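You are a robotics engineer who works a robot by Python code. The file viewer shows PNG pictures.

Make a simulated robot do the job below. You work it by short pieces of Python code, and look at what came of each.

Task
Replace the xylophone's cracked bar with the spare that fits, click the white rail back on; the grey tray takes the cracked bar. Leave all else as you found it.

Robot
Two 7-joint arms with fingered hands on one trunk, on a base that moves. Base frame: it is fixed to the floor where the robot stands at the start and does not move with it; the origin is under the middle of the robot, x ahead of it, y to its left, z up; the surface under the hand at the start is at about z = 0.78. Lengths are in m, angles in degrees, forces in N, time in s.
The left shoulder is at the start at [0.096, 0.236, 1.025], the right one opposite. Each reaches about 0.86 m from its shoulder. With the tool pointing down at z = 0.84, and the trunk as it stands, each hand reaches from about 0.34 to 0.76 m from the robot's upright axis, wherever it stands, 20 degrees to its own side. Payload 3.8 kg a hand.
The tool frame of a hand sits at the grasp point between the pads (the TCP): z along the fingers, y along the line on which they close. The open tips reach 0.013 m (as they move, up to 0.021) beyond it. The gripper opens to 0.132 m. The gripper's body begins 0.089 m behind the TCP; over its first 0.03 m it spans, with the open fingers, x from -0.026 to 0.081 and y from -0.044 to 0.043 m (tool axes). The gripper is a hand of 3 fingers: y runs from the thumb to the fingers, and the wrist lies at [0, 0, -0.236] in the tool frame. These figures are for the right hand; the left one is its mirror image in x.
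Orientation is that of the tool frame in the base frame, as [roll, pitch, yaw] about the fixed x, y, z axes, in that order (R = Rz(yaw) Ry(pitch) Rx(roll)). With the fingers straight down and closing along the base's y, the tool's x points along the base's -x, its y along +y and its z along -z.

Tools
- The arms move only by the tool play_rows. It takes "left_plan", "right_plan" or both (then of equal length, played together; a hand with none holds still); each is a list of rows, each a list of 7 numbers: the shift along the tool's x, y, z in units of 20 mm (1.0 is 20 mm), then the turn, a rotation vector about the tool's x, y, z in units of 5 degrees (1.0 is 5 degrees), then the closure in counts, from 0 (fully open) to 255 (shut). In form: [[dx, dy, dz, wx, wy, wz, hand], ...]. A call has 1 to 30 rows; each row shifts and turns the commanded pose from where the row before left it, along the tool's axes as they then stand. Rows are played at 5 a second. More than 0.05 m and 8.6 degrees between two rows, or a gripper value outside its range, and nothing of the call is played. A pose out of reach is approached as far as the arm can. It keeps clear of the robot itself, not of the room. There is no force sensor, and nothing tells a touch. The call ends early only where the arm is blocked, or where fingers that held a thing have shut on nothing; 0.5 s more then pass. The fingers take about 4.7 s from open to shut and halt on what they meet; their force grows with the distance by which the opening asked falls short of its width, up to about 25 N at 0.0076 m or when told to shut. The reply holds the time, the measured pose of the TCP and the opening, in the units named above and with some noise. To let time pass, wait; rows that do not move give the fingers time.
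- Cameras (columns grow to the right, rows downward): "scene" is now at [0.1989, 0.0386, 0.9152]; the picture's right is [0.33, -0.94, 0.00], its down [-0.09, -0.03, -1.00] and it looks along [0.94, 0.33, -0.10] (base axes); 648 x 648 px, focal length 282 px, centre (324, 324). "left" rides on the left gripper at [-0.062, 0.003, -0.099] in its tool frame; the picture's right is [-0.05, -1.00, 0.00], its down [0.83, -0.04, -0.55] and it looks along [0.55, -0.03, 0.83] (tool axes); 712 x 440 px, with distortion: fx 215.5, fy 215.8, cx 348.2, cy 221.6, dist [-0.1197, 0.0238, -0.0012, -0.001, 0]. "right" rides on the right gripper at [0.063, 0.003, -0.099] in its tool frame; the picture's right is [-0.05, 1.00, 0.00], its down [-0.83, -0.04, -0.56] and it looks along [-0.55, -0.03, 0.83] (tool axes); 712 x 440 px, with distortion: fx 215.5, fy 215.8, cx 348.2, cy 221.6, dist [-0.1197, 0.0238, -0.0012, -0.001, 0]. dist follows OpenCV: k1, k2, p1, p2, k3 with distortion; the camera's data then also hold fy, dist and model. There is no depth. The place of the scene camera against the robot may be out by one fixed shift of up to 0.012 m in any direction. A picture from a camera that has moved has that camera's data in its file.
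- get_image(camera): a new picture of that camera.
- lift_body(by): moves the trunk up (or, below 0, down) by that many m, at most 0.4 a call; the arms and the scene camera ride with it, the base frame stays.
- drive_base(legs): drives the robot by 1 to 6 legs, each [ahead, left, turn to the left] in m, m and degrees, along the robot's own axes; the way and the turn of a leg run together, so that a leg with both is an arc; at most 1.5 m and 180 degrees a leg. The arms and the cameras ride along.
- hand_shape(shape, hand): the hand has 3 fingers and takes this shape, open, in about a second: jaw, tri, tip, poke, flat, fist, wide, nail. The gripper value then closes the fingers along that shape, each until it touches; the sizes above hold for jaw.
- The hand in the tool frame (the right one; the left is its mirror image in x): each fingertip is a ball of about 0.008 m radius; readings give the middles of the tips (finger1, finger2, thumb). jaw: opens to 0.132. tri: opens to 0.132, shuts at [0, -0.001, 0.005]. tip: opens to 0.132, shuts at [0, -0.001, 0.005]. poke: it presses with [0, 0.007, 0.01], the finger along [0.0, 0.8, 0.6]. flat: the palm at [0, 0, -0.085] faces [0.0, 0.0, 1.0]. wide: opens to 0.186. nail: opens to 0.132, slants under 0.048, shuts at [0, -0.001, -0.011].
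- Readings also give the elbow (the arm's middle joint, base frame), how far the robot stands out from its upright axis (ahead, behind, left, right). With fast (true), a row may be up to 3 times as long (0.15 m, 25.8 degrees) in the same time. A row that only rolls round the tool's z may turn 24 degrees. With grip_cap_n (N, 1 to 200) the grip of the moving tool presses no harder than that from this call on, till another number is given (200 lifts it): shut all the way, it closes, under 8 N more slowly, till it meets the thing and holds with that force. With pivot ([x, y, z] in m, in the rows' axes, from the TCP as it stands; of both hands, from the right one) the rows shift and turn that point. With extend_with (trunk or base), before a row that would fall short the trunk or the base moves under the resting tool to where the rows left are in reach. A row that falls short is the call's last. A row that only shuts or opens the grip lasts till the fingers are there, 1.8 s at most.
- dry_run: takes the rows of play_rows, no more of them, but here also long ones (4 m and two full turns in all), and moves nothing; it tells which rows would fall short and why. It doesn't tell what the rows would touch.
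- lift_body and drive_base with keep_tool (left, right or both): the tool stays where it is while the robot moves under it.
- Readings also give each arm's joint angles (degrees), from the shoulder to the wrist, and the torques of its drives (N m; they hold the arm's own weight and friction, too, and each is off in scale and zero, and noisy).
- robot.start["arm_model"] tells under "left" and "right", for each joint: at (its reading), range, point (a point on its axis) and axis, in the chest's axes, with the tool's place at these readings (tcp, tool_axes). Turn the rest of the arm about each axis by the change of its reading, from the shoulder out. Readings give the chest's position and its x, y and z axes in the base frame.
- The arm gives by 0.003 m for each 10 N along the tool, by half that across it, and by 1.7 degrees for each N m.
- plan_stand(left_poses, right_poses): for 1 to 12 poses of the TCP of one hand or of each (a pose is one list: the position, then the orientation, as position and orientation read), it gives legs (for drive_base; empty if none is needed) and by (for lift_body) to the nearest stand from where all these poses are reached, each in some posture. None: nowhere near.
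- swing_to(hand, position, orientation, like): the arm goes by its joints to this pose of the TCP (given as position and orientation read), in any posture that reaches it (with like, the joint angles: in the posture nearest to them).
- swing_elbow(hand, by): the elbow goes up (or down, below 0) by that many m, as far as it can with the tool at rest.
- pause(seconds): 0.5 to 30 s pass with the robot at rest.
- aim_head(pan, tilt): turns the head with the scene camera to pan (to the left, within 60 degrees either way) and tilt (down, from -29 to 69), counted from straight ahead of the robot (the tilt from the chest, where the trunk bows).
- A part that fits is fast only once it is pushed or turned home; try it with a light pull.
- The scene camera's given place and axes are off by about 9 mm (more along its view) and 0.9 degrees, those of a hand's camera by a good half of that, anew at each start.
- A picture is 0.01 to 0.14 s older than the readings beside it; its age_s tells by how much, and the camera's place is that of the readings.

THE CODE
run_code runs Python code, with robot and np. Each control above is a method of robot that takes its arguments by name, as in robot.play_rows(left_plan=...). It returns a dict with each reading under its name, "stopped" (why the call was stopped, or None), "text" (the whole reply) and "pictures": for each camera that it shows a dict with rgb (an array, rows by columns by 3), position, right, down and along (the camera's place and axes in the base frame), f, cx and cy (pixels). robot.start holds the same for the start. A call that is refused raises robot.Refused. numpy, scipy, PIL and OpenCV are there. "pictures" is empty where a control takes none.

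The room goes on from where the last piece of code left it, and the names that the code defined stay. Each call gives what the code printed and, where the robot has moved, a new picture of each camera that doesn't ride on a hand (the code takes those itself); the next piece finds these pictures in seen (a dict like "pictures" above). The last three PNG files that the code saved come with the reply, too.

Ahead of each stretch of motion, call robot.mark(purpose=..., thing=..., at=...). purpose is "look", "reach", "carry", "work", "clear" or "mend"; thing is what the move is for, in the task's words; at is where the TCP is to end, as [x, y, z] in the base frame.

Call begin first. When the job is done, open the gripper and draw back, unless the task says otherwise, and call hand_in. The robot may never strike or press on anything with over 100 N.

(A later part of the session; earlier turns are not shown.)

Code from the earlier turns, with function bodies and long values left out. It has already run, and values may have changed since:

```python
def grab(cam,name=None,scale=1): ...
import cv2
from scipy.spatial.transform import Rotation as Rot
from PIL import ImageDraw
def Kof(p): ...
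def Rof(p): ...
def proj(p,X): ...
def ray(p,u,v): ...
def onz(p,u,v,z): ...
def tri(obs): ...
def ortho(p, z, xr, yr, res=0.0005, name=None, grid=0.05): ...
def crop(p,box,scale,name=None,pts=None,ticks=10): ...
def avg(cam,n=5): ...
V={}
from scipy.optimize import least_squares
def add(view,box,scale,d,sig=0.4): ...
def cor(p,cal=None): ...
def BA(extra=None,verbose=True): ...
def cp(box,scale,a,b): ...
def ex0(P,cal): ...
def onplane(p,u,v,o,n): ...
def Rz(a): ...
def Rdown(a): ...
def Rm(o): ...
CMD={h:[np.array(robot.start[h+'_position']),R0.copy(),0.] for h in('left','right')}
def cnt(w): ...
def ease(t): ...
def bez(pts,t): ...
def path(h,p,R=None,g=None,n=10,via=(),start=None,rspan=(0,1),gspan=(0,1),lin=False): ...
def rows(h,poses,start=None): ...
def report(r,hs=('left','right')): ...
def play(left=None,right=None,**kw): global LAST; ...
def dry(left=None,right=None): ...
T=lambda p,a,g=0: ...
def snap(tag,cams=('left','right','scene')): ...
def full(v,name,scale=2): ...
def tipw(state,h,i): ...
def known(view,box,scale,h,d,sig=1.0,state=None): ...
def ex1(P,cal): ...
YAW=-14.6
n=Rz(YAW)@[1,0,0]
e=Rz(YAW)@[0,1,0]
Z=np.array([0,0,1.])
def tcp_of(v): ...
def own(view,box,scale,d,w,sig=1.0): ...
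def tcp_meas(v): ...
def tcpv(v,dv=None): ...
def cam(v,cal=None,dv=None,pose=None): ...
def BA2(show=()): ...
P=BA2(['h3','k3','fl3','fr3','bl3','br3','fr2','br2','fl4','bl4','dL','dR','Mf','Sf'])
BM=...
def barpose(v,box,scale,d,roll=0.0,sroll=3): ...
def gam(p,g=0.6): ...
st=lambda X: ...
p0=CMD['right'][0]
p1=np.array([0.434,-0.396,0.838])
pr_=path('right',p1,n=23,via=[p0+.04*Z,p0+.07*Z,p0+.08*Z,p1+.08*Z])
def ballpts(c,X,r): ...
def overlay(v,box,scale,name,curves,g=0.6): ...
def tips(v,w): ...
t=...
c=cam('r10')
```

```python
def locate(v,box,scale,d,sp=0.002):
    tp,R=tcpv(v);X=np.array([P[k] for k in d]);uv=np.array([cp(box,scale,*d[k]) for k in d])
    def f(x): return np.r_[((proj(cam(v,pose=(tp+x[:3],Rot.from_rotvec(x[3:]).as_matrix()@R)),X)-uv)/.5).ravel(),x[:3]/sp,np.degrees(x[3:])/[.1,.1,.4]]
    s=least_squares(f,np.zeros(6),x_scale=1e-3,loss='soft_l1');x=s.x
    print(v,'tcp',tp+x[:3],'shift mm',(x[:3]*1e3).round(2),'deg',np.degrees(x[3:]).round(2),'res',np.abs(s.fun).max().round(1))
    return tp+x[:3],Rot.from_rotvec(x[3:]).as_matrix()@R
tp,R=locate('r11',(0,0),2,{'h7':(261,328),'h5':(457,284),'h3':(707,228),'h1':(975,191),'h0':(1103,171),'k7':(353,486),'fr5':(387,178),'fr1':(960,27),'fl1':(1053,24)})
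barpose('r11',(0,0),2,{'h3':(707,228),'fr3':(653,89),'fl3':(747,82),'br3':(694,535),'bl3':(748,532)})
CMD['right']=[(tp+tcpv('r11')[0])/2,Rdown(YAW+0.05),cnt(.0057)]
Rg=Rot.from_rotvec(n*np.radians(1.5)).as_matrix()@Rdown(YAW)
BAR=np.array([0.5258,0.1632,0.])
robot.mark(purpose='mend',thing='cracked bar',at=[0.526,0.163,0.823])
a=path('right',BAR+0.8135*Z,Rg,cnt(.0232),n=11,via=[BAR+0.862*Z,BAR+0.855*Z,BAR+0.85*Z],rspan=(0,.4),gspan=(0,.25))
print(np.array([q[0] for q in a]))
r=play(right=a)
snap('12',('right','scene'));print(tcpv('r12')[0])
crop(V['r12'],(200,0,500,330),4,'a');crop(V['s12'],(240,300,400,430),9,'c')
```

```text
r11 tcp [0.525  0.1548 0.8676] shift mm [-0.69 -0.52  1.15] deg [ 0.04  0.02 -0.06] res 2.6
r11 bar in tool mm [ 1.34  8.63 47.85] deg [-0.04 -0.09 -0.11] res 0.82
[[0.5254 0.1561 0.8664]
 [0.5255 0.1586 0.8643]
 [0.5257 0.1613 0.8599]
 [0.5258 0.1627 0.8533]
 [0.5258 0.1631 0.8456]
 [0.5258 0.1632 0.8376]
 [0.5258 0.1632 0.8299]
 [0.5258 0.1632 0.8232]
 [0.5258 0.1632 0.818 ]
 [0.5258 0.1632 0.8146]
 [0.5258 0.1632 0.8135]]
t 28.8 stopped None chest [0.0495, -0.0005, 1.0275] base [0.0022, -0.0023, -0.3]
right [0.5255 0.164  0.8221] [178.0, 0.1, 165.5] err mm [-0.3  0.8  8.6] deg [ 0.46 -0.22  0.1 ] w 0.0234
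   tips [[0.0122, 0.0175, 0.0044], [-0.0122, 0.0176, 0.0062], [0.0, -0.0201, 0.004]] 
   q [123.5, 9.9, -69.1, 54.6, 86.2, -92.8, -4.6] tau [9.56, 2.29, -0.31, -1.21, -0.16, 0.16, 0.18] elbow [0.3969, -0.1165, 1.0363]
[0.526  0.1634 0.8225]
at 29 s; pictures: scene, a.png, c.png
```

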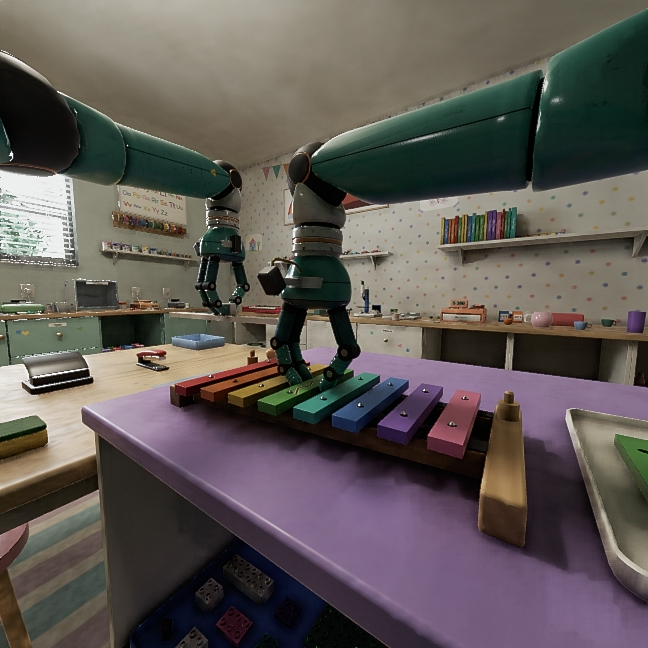

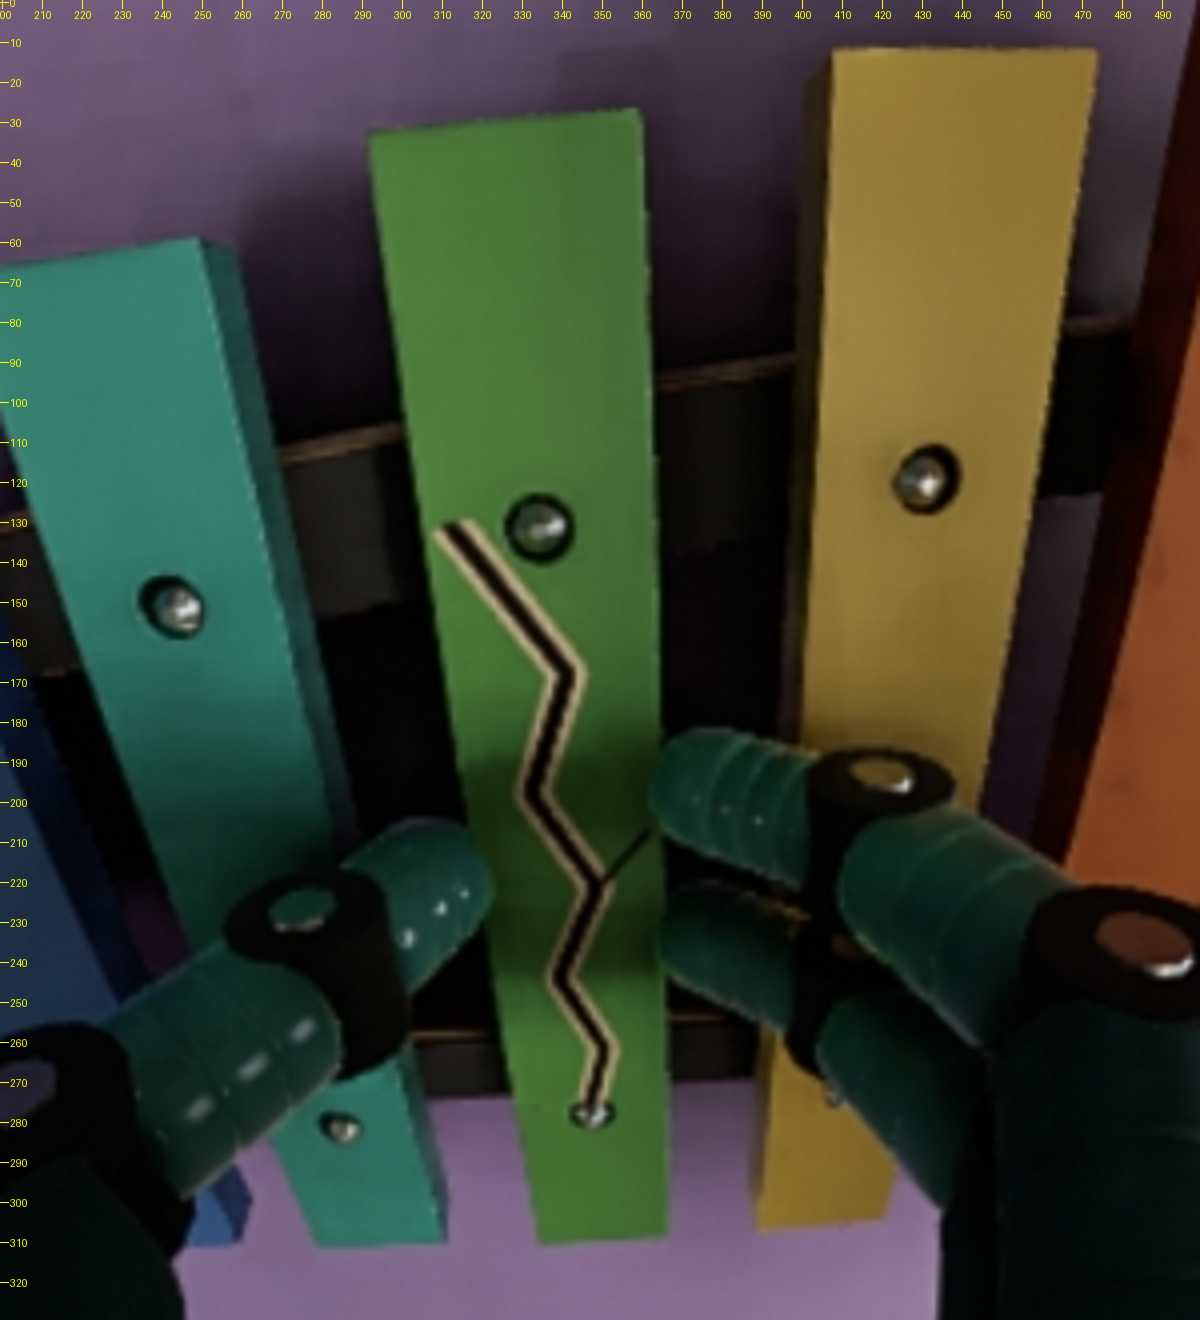

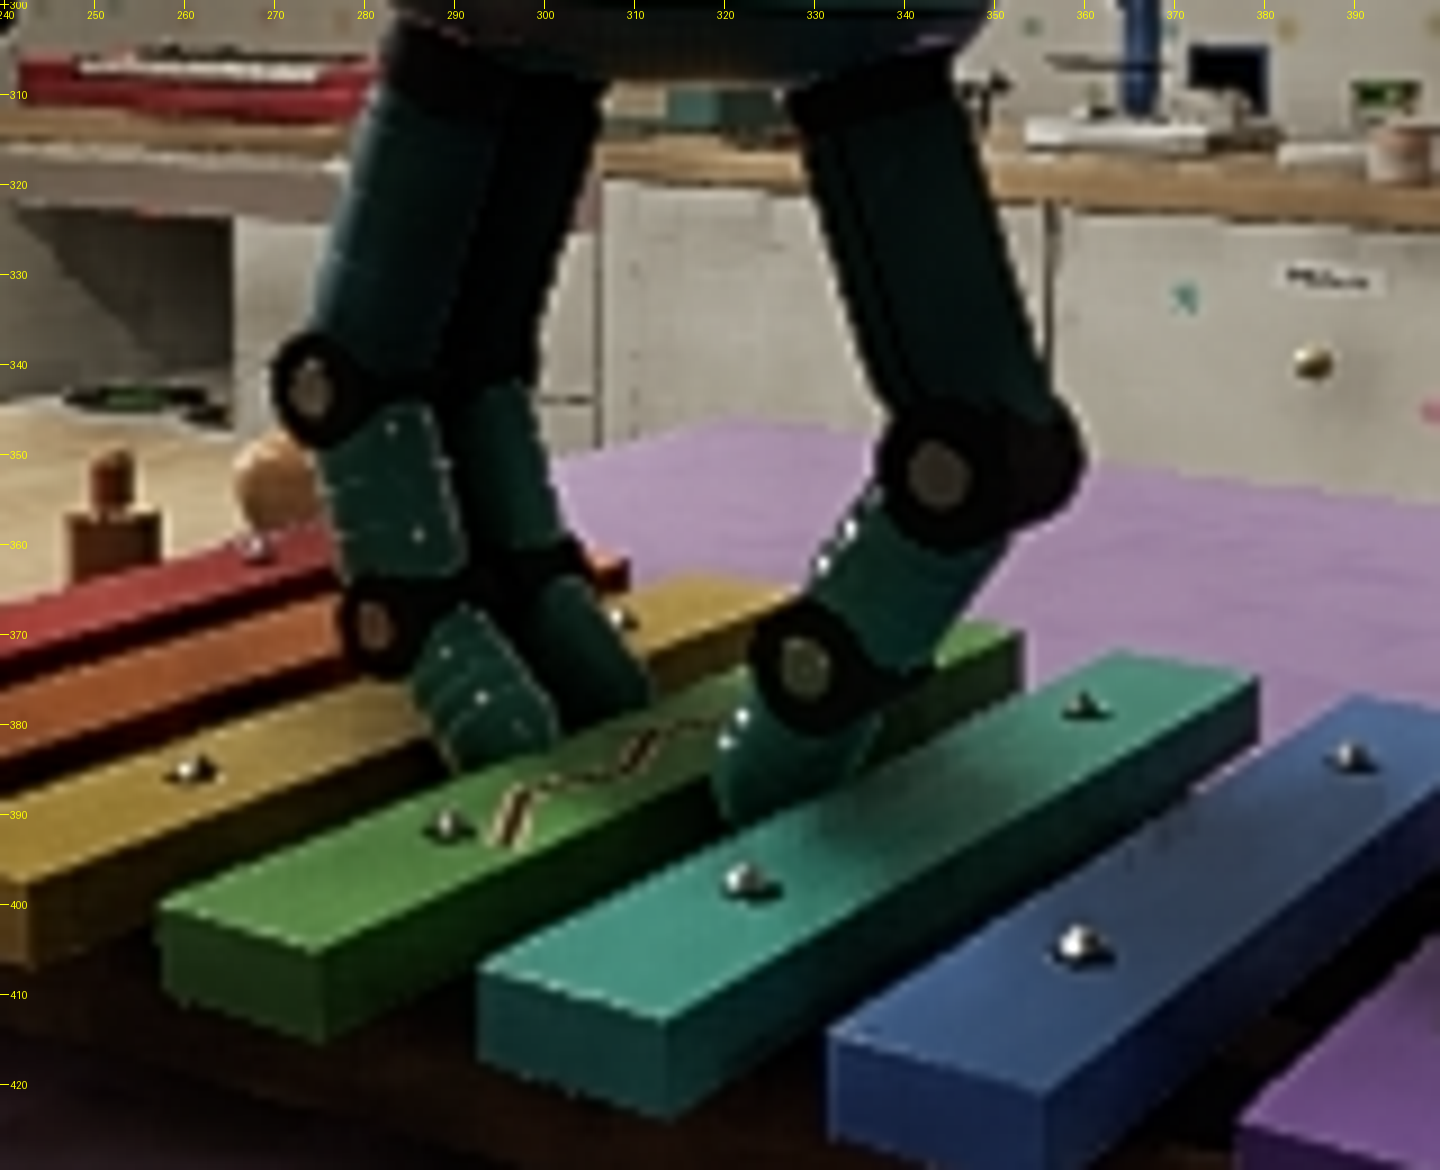

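```python
barpose('r12',(200,0),4,{'h3':(540,528),'k3':(593,1113),'fr3':(367,132),'fl3':(642,108),'br3':(538,1244),'bl3':(668,1236)},roll=2)
Rg2=Rot.from_rotvec(n*np.radians(0.3)).as_matrix()@Rdown(YAW)
a=path('right',BAR+0.8095*Z,Rg2,n=2,lin=True);a.append([a[-1][0],a[-1][1],255])
r=play(right=a,grip_cap_n=6)
r=play(right=[a[-1]],grip_cap_n=12)
snap('13',('right','scene'));print(tcpv('r13')[0])
crop(V['r13'],(200,0,500,330),4,'a');crop(V['s13'],(240,300,400,430),9,'c');crop(gam(V['r13']),(270,160,430,280),9,'b')
```

```text
r12 bar in tool mm [-0.61 -0.69  3.79] deg [ 1.16 -0.05 -0.04] res 2.02
t 29.7 stopped None chest [0.0492, -0.0005, 1.0275] base [0.0022, -0.0023, -0.3]
right [0.5263 0.1639 0.8223] [178.8, 0.4, 165.5] err mm [ 0.5  0.7 12.8] deg [ 0.77 -0.61  0.1 ] w 0.0236
   tips [[0.0123, 0.0174, 0.0036], [-0.0123, 0.0166, 0.0033], [0.0, -0.0201, 0.004]] 
   q [123.8, 9.0, -69.4, 53.3, 86.1, -93.3, -5.1] tau [7.39, 1.06, -1.34, -1.58, -0.22, 0.18, 0.11] elbow [0.3978, -0.1078, 1.0357]
t 30.5 stopped None chest [0.0493, -0.0005, 1.0275] base [0.0022, -0.0023, -0.3]
right [0.5255 0.1629 0.8213] [178.9, 0.4, 165.5] err mm [-0.3 -0.3 11.8] deg [ 0.67 -0.59  0.1 ] w 0.0235
   tips [[0.0123, 0.0174, 0.0036], [-0.0116, 0.0156, 0.0041], [0.0, -0.0201, 0.004]] 
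   q [123.8, 9.0, -69.5, 53.2, 86.0, -93.3, -5.1] tau [7.7, 1.42, -1.06, -1.33, -0.28, 0.15, 0.16] elbow [0.3978, -0.1078, 1.0357]
[0.5252 0.1636 0.8207]
at 31 s; pictures: scene, a.png, c.png, b.png
```

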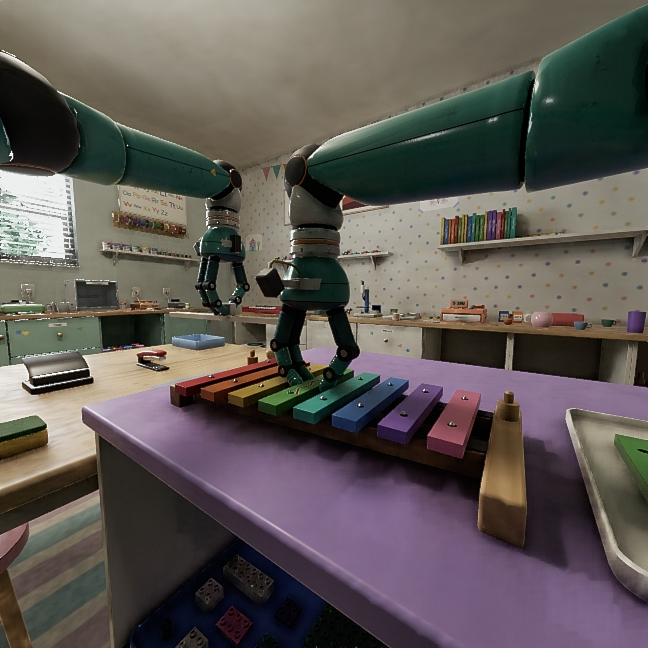

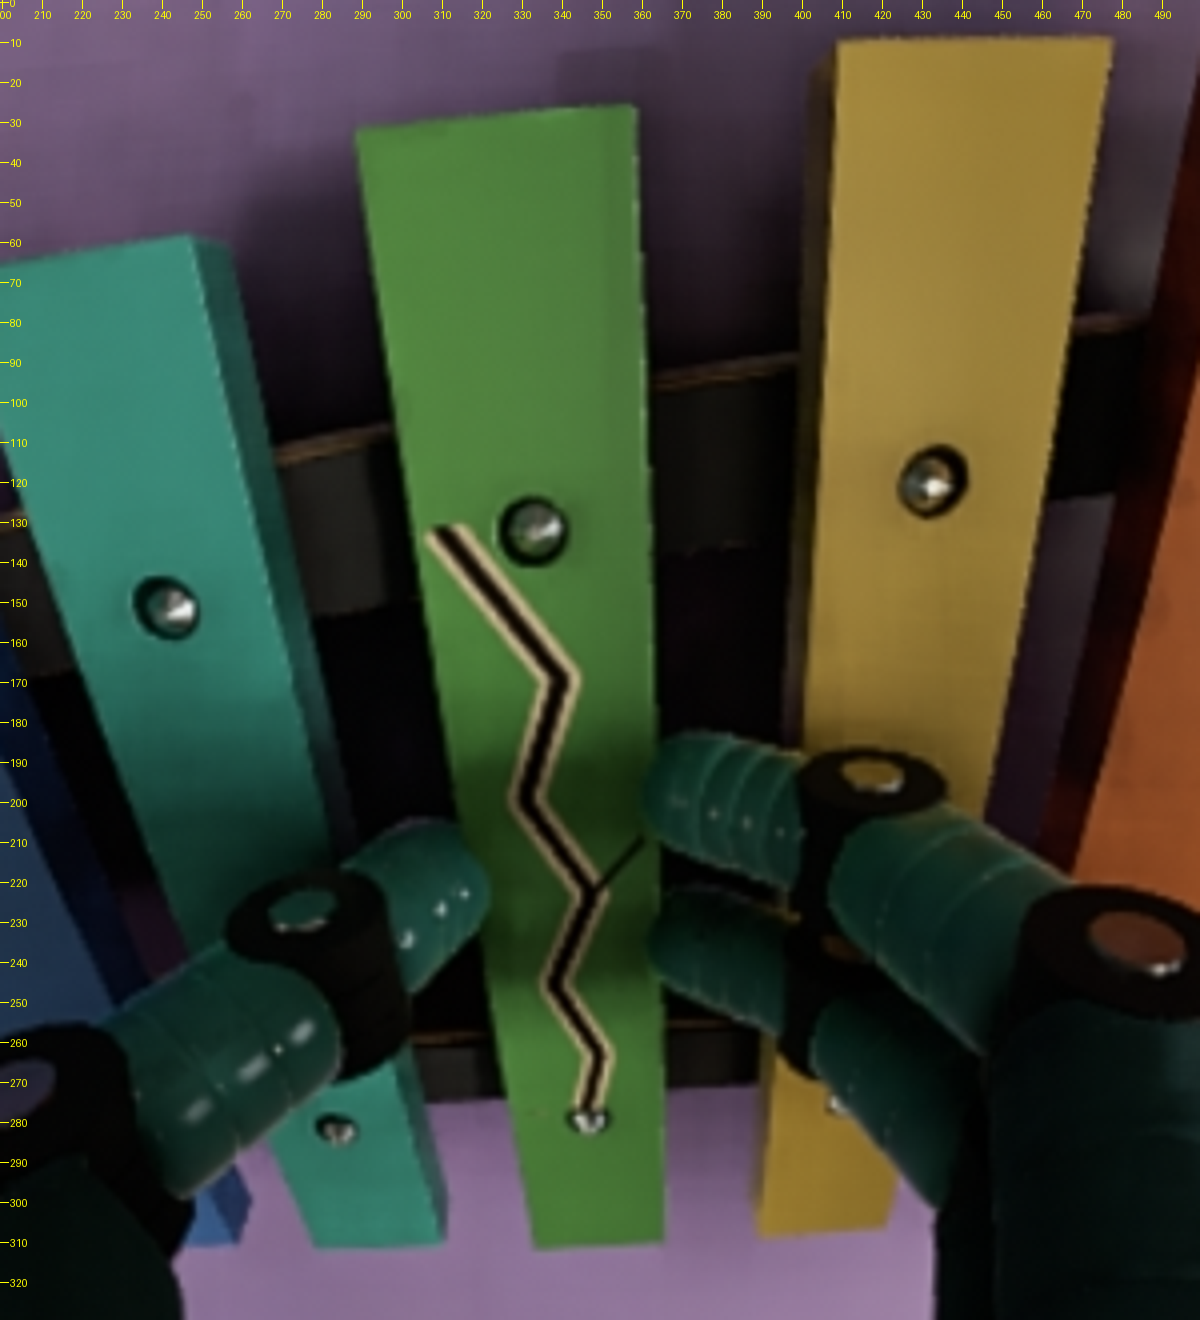

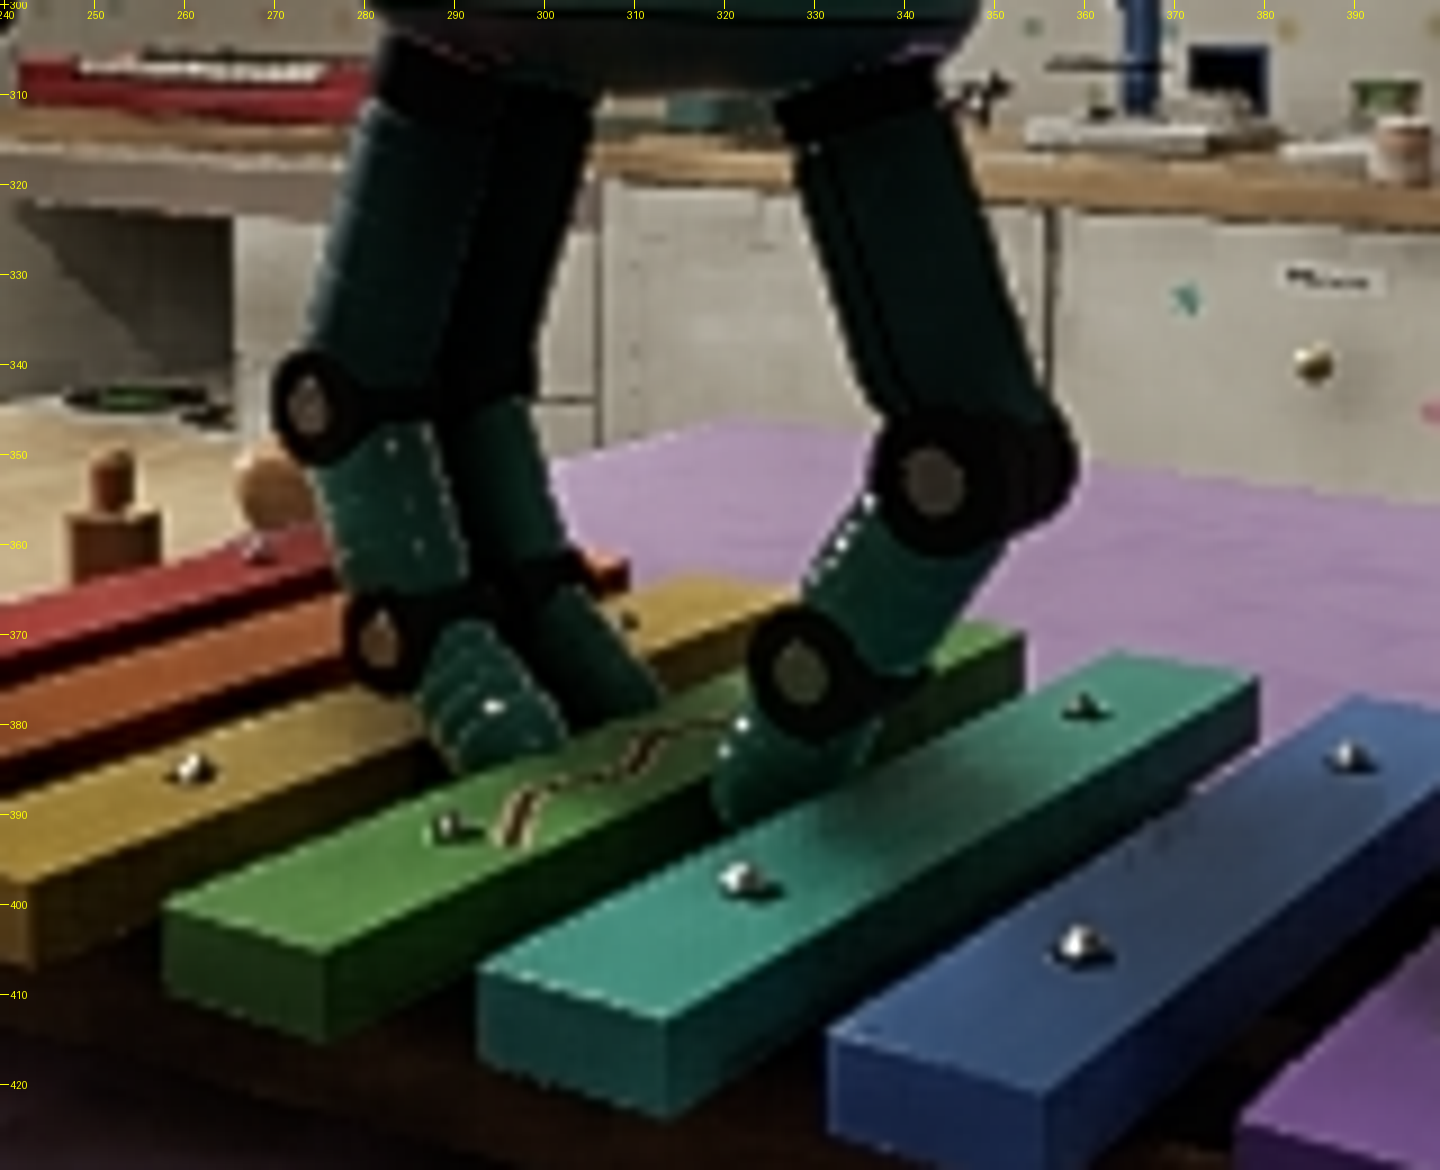

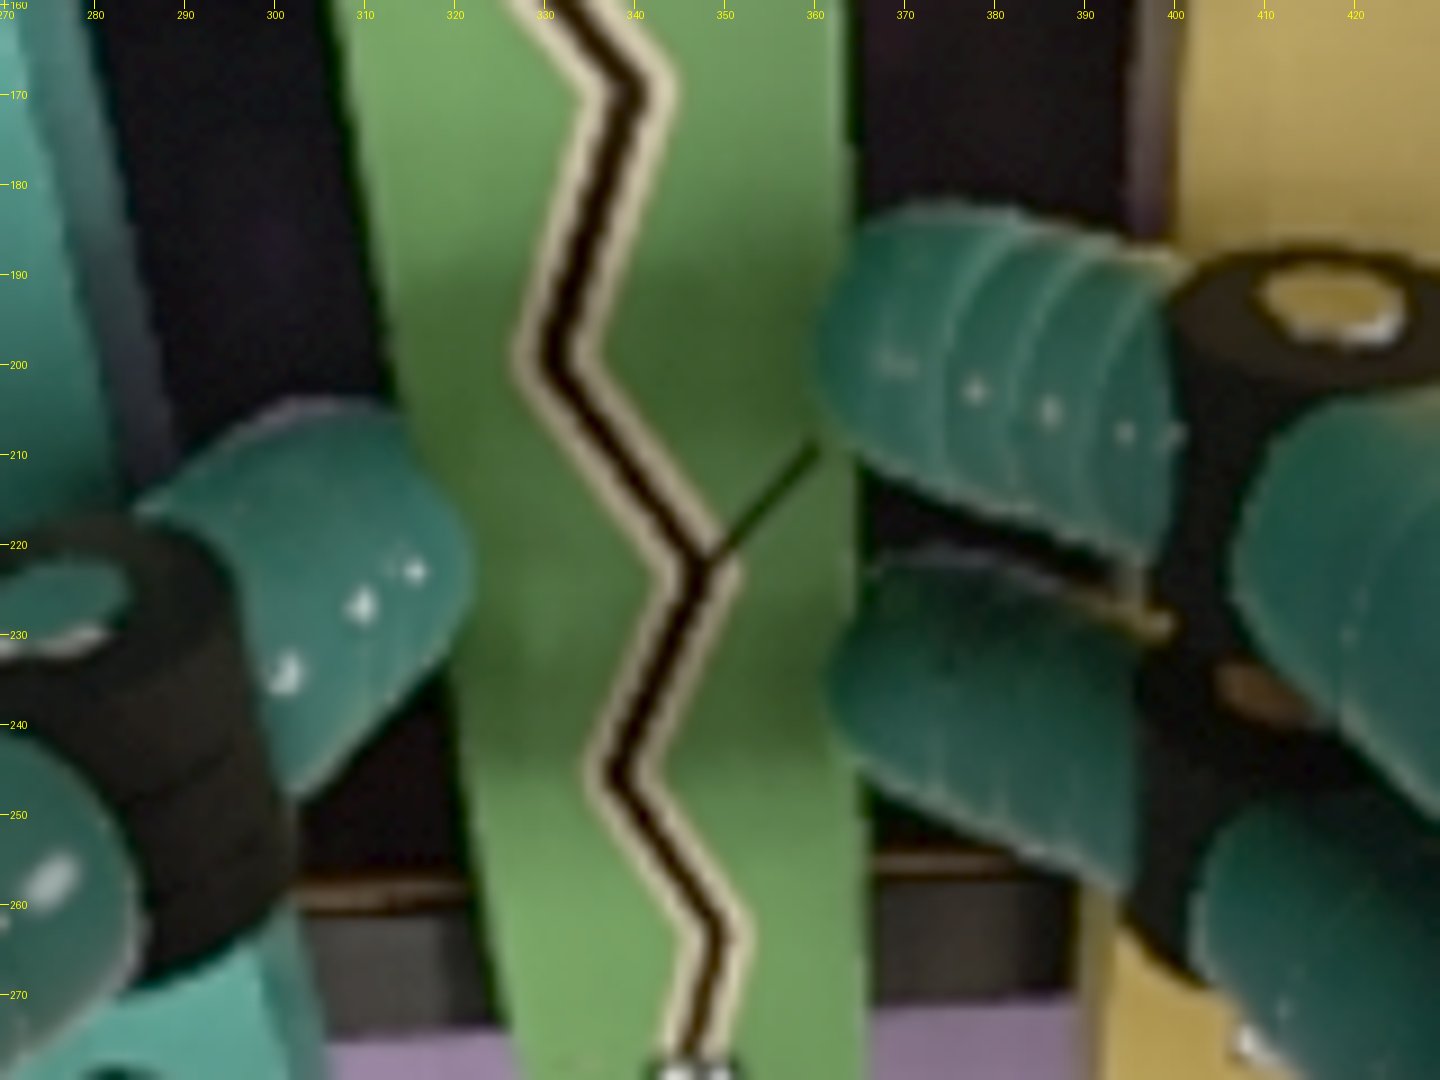

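```python
barpose('r13',(200,0),4,{'h3':(533,531),'k3':(589,1118),'fr3':(355,129),'fl3':(638,103),'br3':(533,1249),'bl3':(665,1241)},roll=1)
robot.mark(purpose='carry',thing='cracked bar',at=[0.434,-0.396,0.80])
Rg3=Rot.from_rotvec(n*np.radians(0.8)).as_matrix()@Rdown(YAW)
r=play(right=path('right',BAR+0.0003*e+0.836*Z,Rg3,n=7,lin=True))
snap('14',('right','scene'));print(tcpv('r14')[0])
crop(V['r14'],(200,0,500,330),4,'a');crop(V['s14'],(240,300,400,430),9,'c');crop(gam(V['r14']),(270,160,430,280),9,'b')
```

```text
r13 bar in tool mm [-0.61 -1.34  2.31] deg [0.95 0.29 0.02] res 1.44
t 32.2 stopped None chest [0.0508, 0.001, 1.0273] base [0.0022, -0.0023, -0.3]
right [0.5255 0.165  0.8362] [179.5, 0.2, 165.6] err mm [-0.4  1.5  0.2] deg [-0.34 -0.12  0.2 ] w 0.023
   tips [[0.0123, 0.0174, 0.0036], [-0.0126, 0.0165, 0.0052], [0.0, -0.0201, 0.004]] 
   q [125.2, 8.8, -68.4, 52.5, 86.6, -95.3, -5.3] tau [18.61, 5.42, 3.29, -0.97, -0.1, -0.04, 0.16] elbow [0.3947, -0.1096, 1.0417]
[0.525  0.1648 0.8363]
at 32 s; pictures: scene, a.png, c.png, b.png
```

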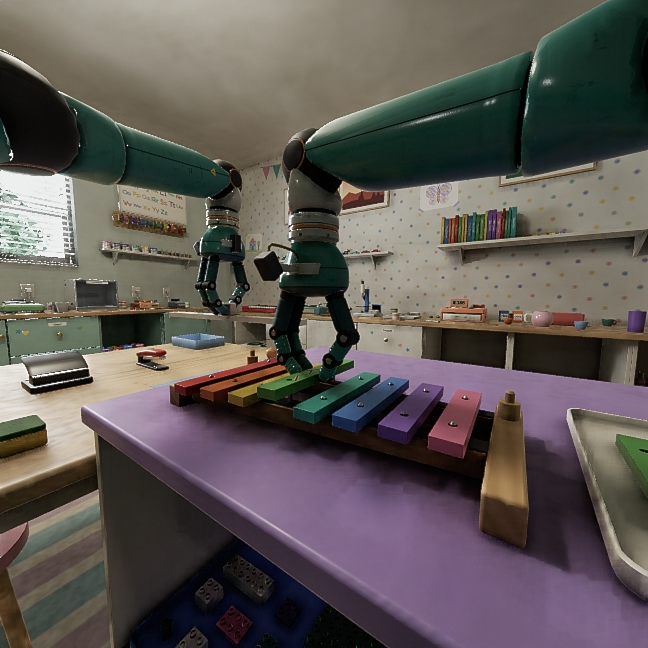

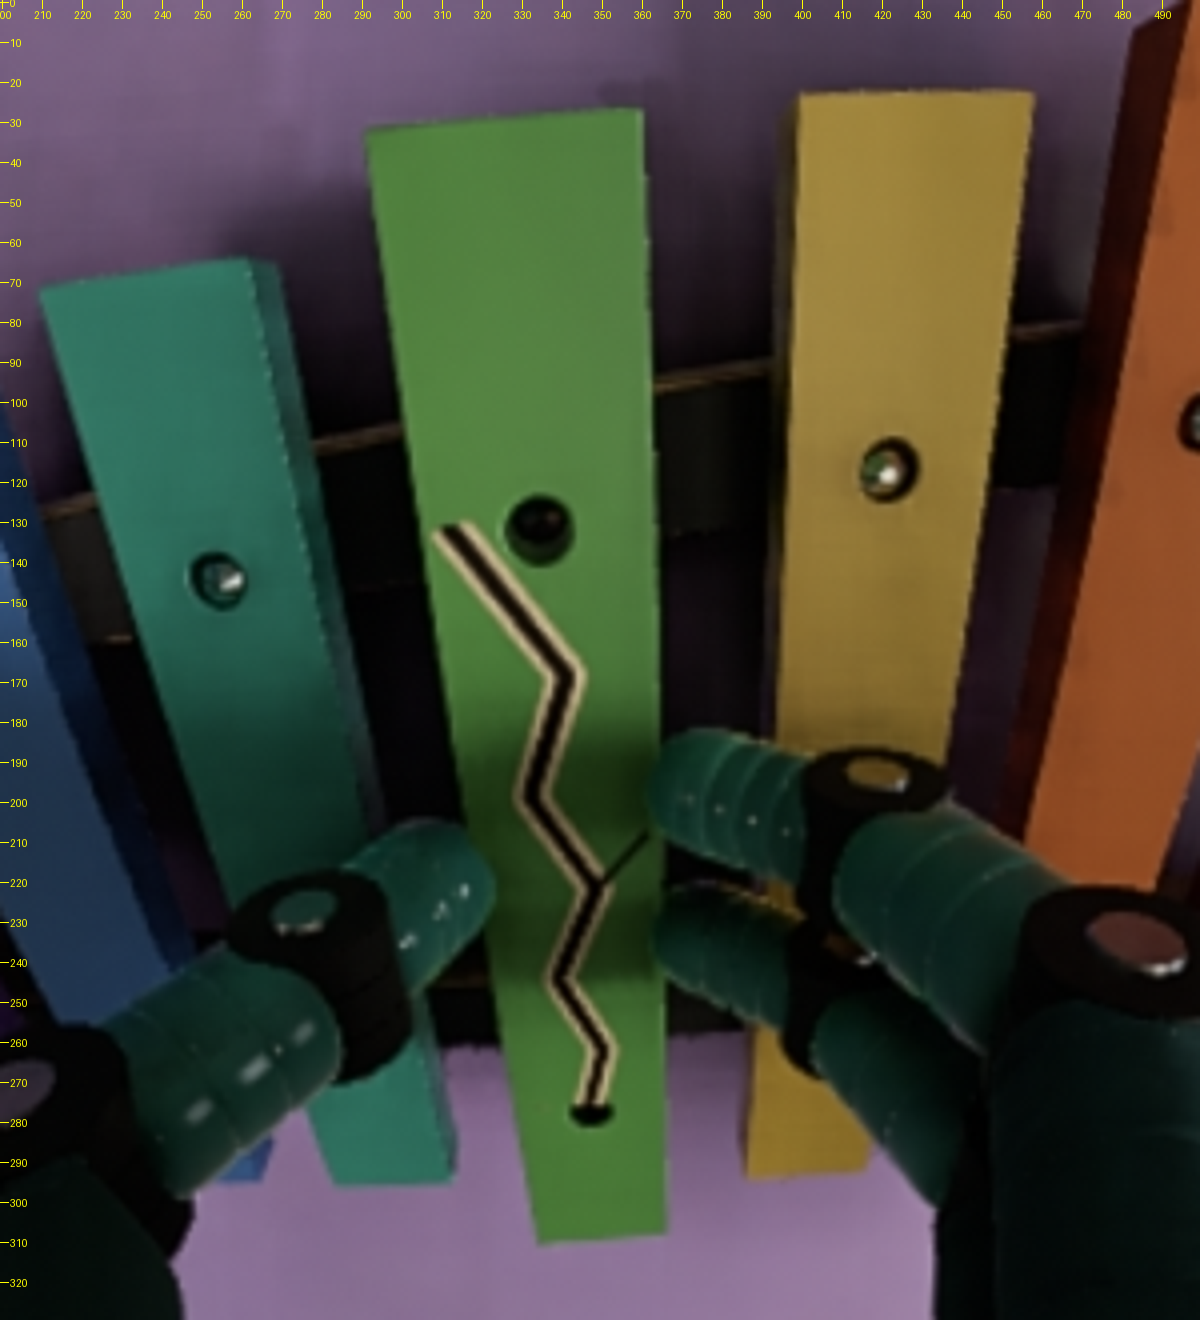

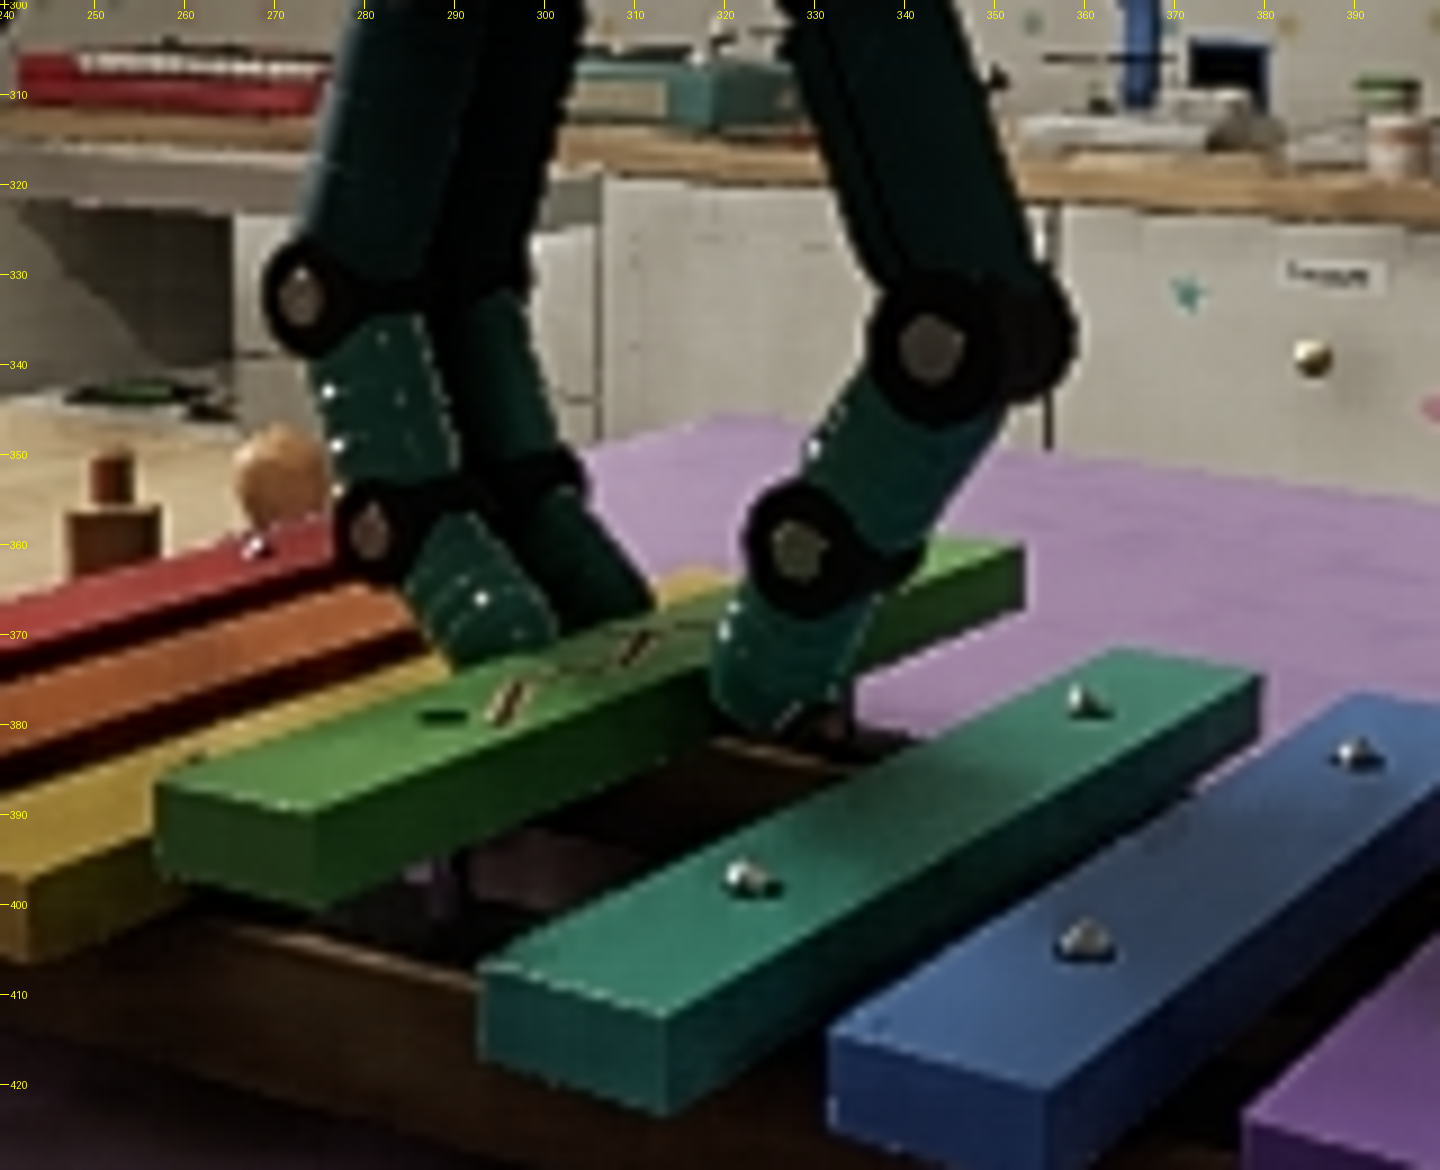

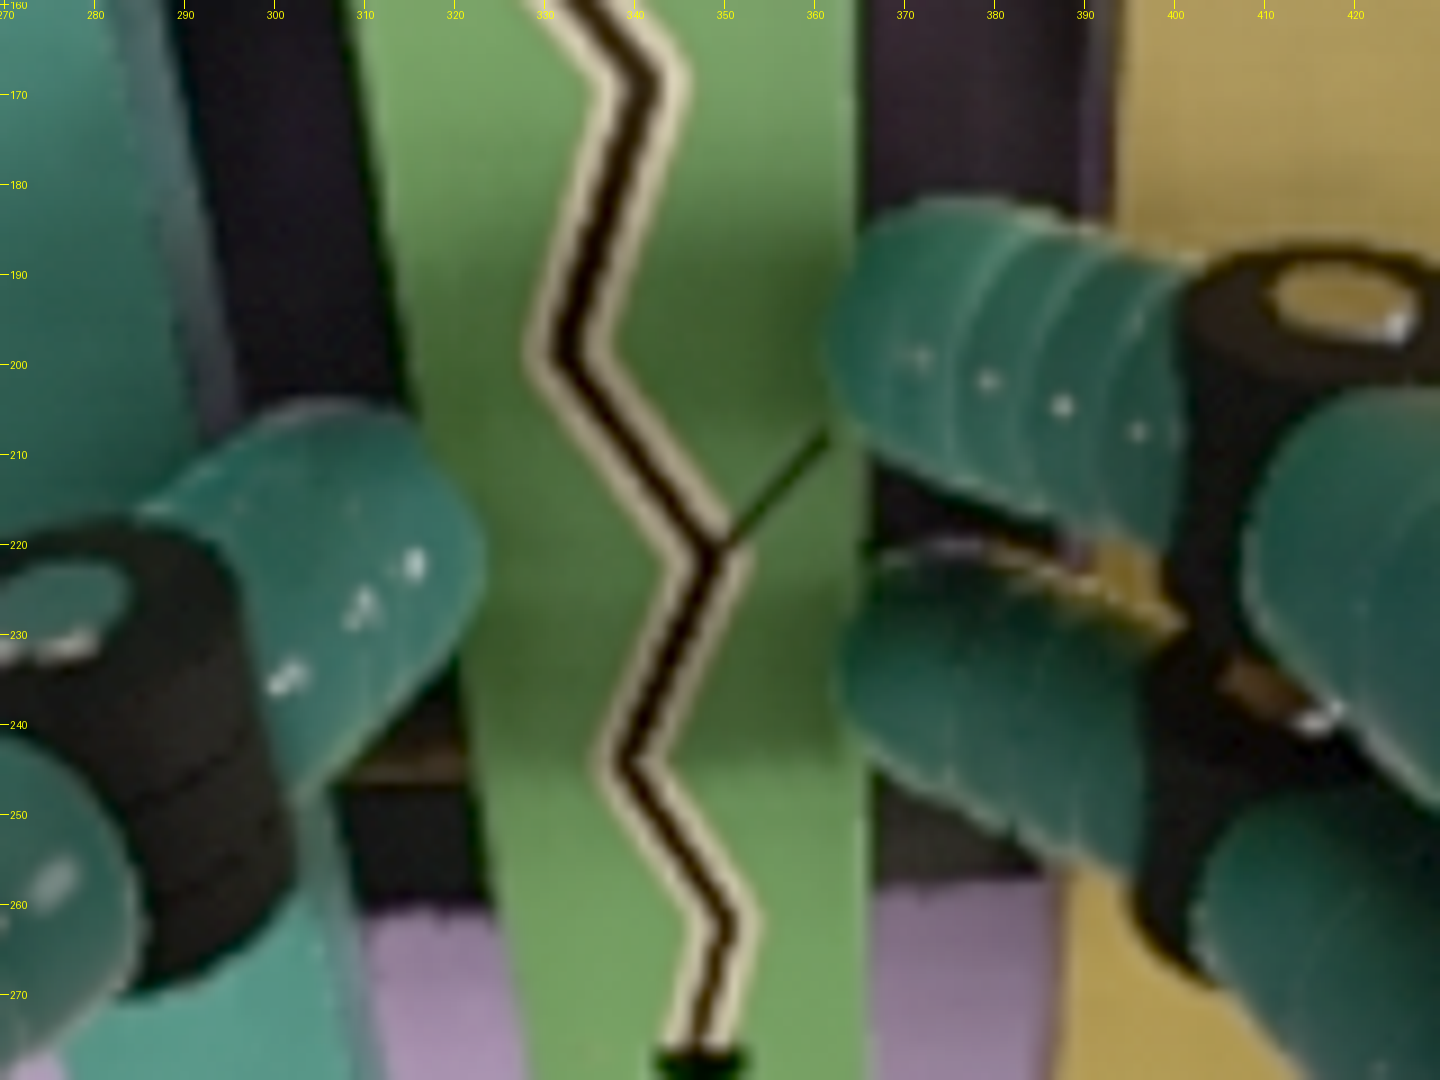

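```python
def track(va,vb,pts,h=8,sr=6):
    A=V[va]['rgb'][:,:,1].astype(np.float32);B=V[vb]['rgb'][:,:,1].astype(np.float32);out=[]
    for u,v in pts:
        u=int(round(u));v=int(round(v))
        up=lambda I:cv2.resize(I,None,fx=8,fy=8,interpolation=cv2.INTER_CUBIC)
        m=cv2.matchTemplate(up(B[v-h-sr:v+h+sr+1,u-h-sr:u+h+sr+1]),up(A[v-h:v+h+1,u-h:u+h+1]),cv2.TM_CCOEFF_NORMED)
        j,i=np.unravel_index(m.argmax(),m.shape);out.append((i/8-sr,j/8-sr,round(float(m.max()),2)))
    return np.array(out)
barpose('r14',(200,0),4,{'h3':(539,530),'k3':(592,1112),'fr3':(364,132),'fl3':(643,107),'br3':(537,1245),'bl3':(667,1234)},roll=1)
LAST=robot.pause(seconds=2);report(LAST,['right'])
snap('15',('right','scene'))
print(track('r14','r15',[(334,132),(347,277),(341,168),(348,221),(360,27)]))
```

```text
r14 bar in tool mm [-0.72 -0.78  3.52] deg [2.01 0.35 0.01] res 1.56
t 34.2 stopped None chest [0.0508, 0.0009, 1.0273] base [0.0022, -0.0023, -0.3]
right [0.5256 0.1649 0.8361] [179.5, 0.2, 165.6] err mm [-0.3  1.4  0.1] deg [-0.34 -0.12  0.2 ] w 0.0231
   tips [[0.0123, 0.0174, 0.0036], [-0.0126, 0.0165, 0.0052], [0.0, -0.0201, 0.004]] 
   q [125.2, 8.8, -68.4, 52.5, 86.6, -95.3, -5.3] tau [18.34, 5.01, 3.18, -1.08, -0.17, -0.02, 0.13] elbow [0.3947, -0.1096, 1.0417]
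[[-0.125  0.     0.99 ]
 [ 0.     0.     1.   ]
 [-0.125  0.     1.   ]
 [-0.125 -0.125  1.   ]
 [-0.125  0.125  1.   ]]
at 34 s; pictures: scene
```

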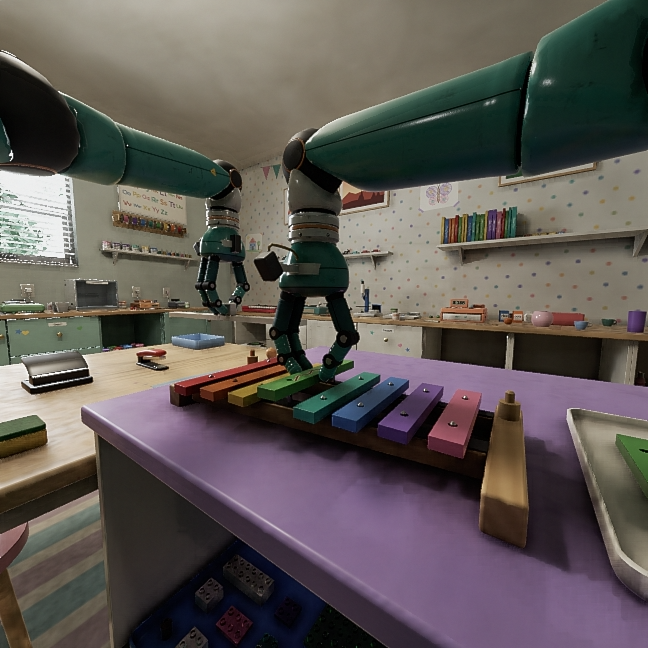

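```python
p0=CMD['right'][0];p1=np.array([0.434,-0.396,0.836])
pr_=path('right',p1,n=29,via=[p0+.025*Z,p0+.045*Z,p0+.05*Z,p1+.055*Z])
print(np.array([q[0] for q in pr_])[[0,1,2,3,4,5,8,12,20,24,26,27]])
robot.mark(purpose='carry',thing='cracked bar',at=[0.434,-0.396,0.80])
r=play(right=pr_)
snap('16')
print(track('r14','r16',[(334,132),(347,277),(341,168),(348,221)]))
full('r16','a');crop(V['s16'],(160,300,540,560),4,'c',ticks=20)
```

```text
[[ 0.5259  0.1635  0.8378]
 [ 0.5259  0.1635  0.843 ]
 [ 0.5257  0.1627  0.8516]
 [ 0.5247  0.1566  0.8616]
 [ 0.5225  0.1432  0.8681]
 [ 0.5197  0.1257  0.8721]
 [ 0.5083  0.0566  0.8783]
 [ 0.489  -0.0613  0.8796]
 [ 0.4498 -0.2997  0.8661]
 [ 0.4374 -0.3751  0.8516]
 [ 0.4345 -0.3931  0.8421]
 [ 0.434  -0.3958  0.8377]]
t 40.5 stopped None chest [0.0499, 0.0003, 1.0293] base [0.0022, -0.0023, -0.3]
right [ 0.4342 -0.3957  0.8378] [179.5, 0.2, 165.5] err mm [0.2 0.3 1.8] deg [-0.34 -0.12  0.1 ] w 0.0217
   tips [[0.0123, 0.0165, 0.0041], [-0.0119, 0.0164, 0.0041], [0.0004, -0.0213, 0.0036]] 
   q [83.9, 107.2, -53.4, 116.4, 102.9, -81.9, -41.2] tau [8.43, 8.45, 3.92, -1.94, -0.16, 0.06, 0.15] elbow [0.1723, -0.5408, 1.1074]
[[-2.25   0.375  0.8  ]
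 [-1.5    0.375  0.98 ]
 [-2.    -0.375  0.97 ]
 [-1.75  -0.125  0.98 ]]
at 40 s; pictures: scene, a.png, c.png
```

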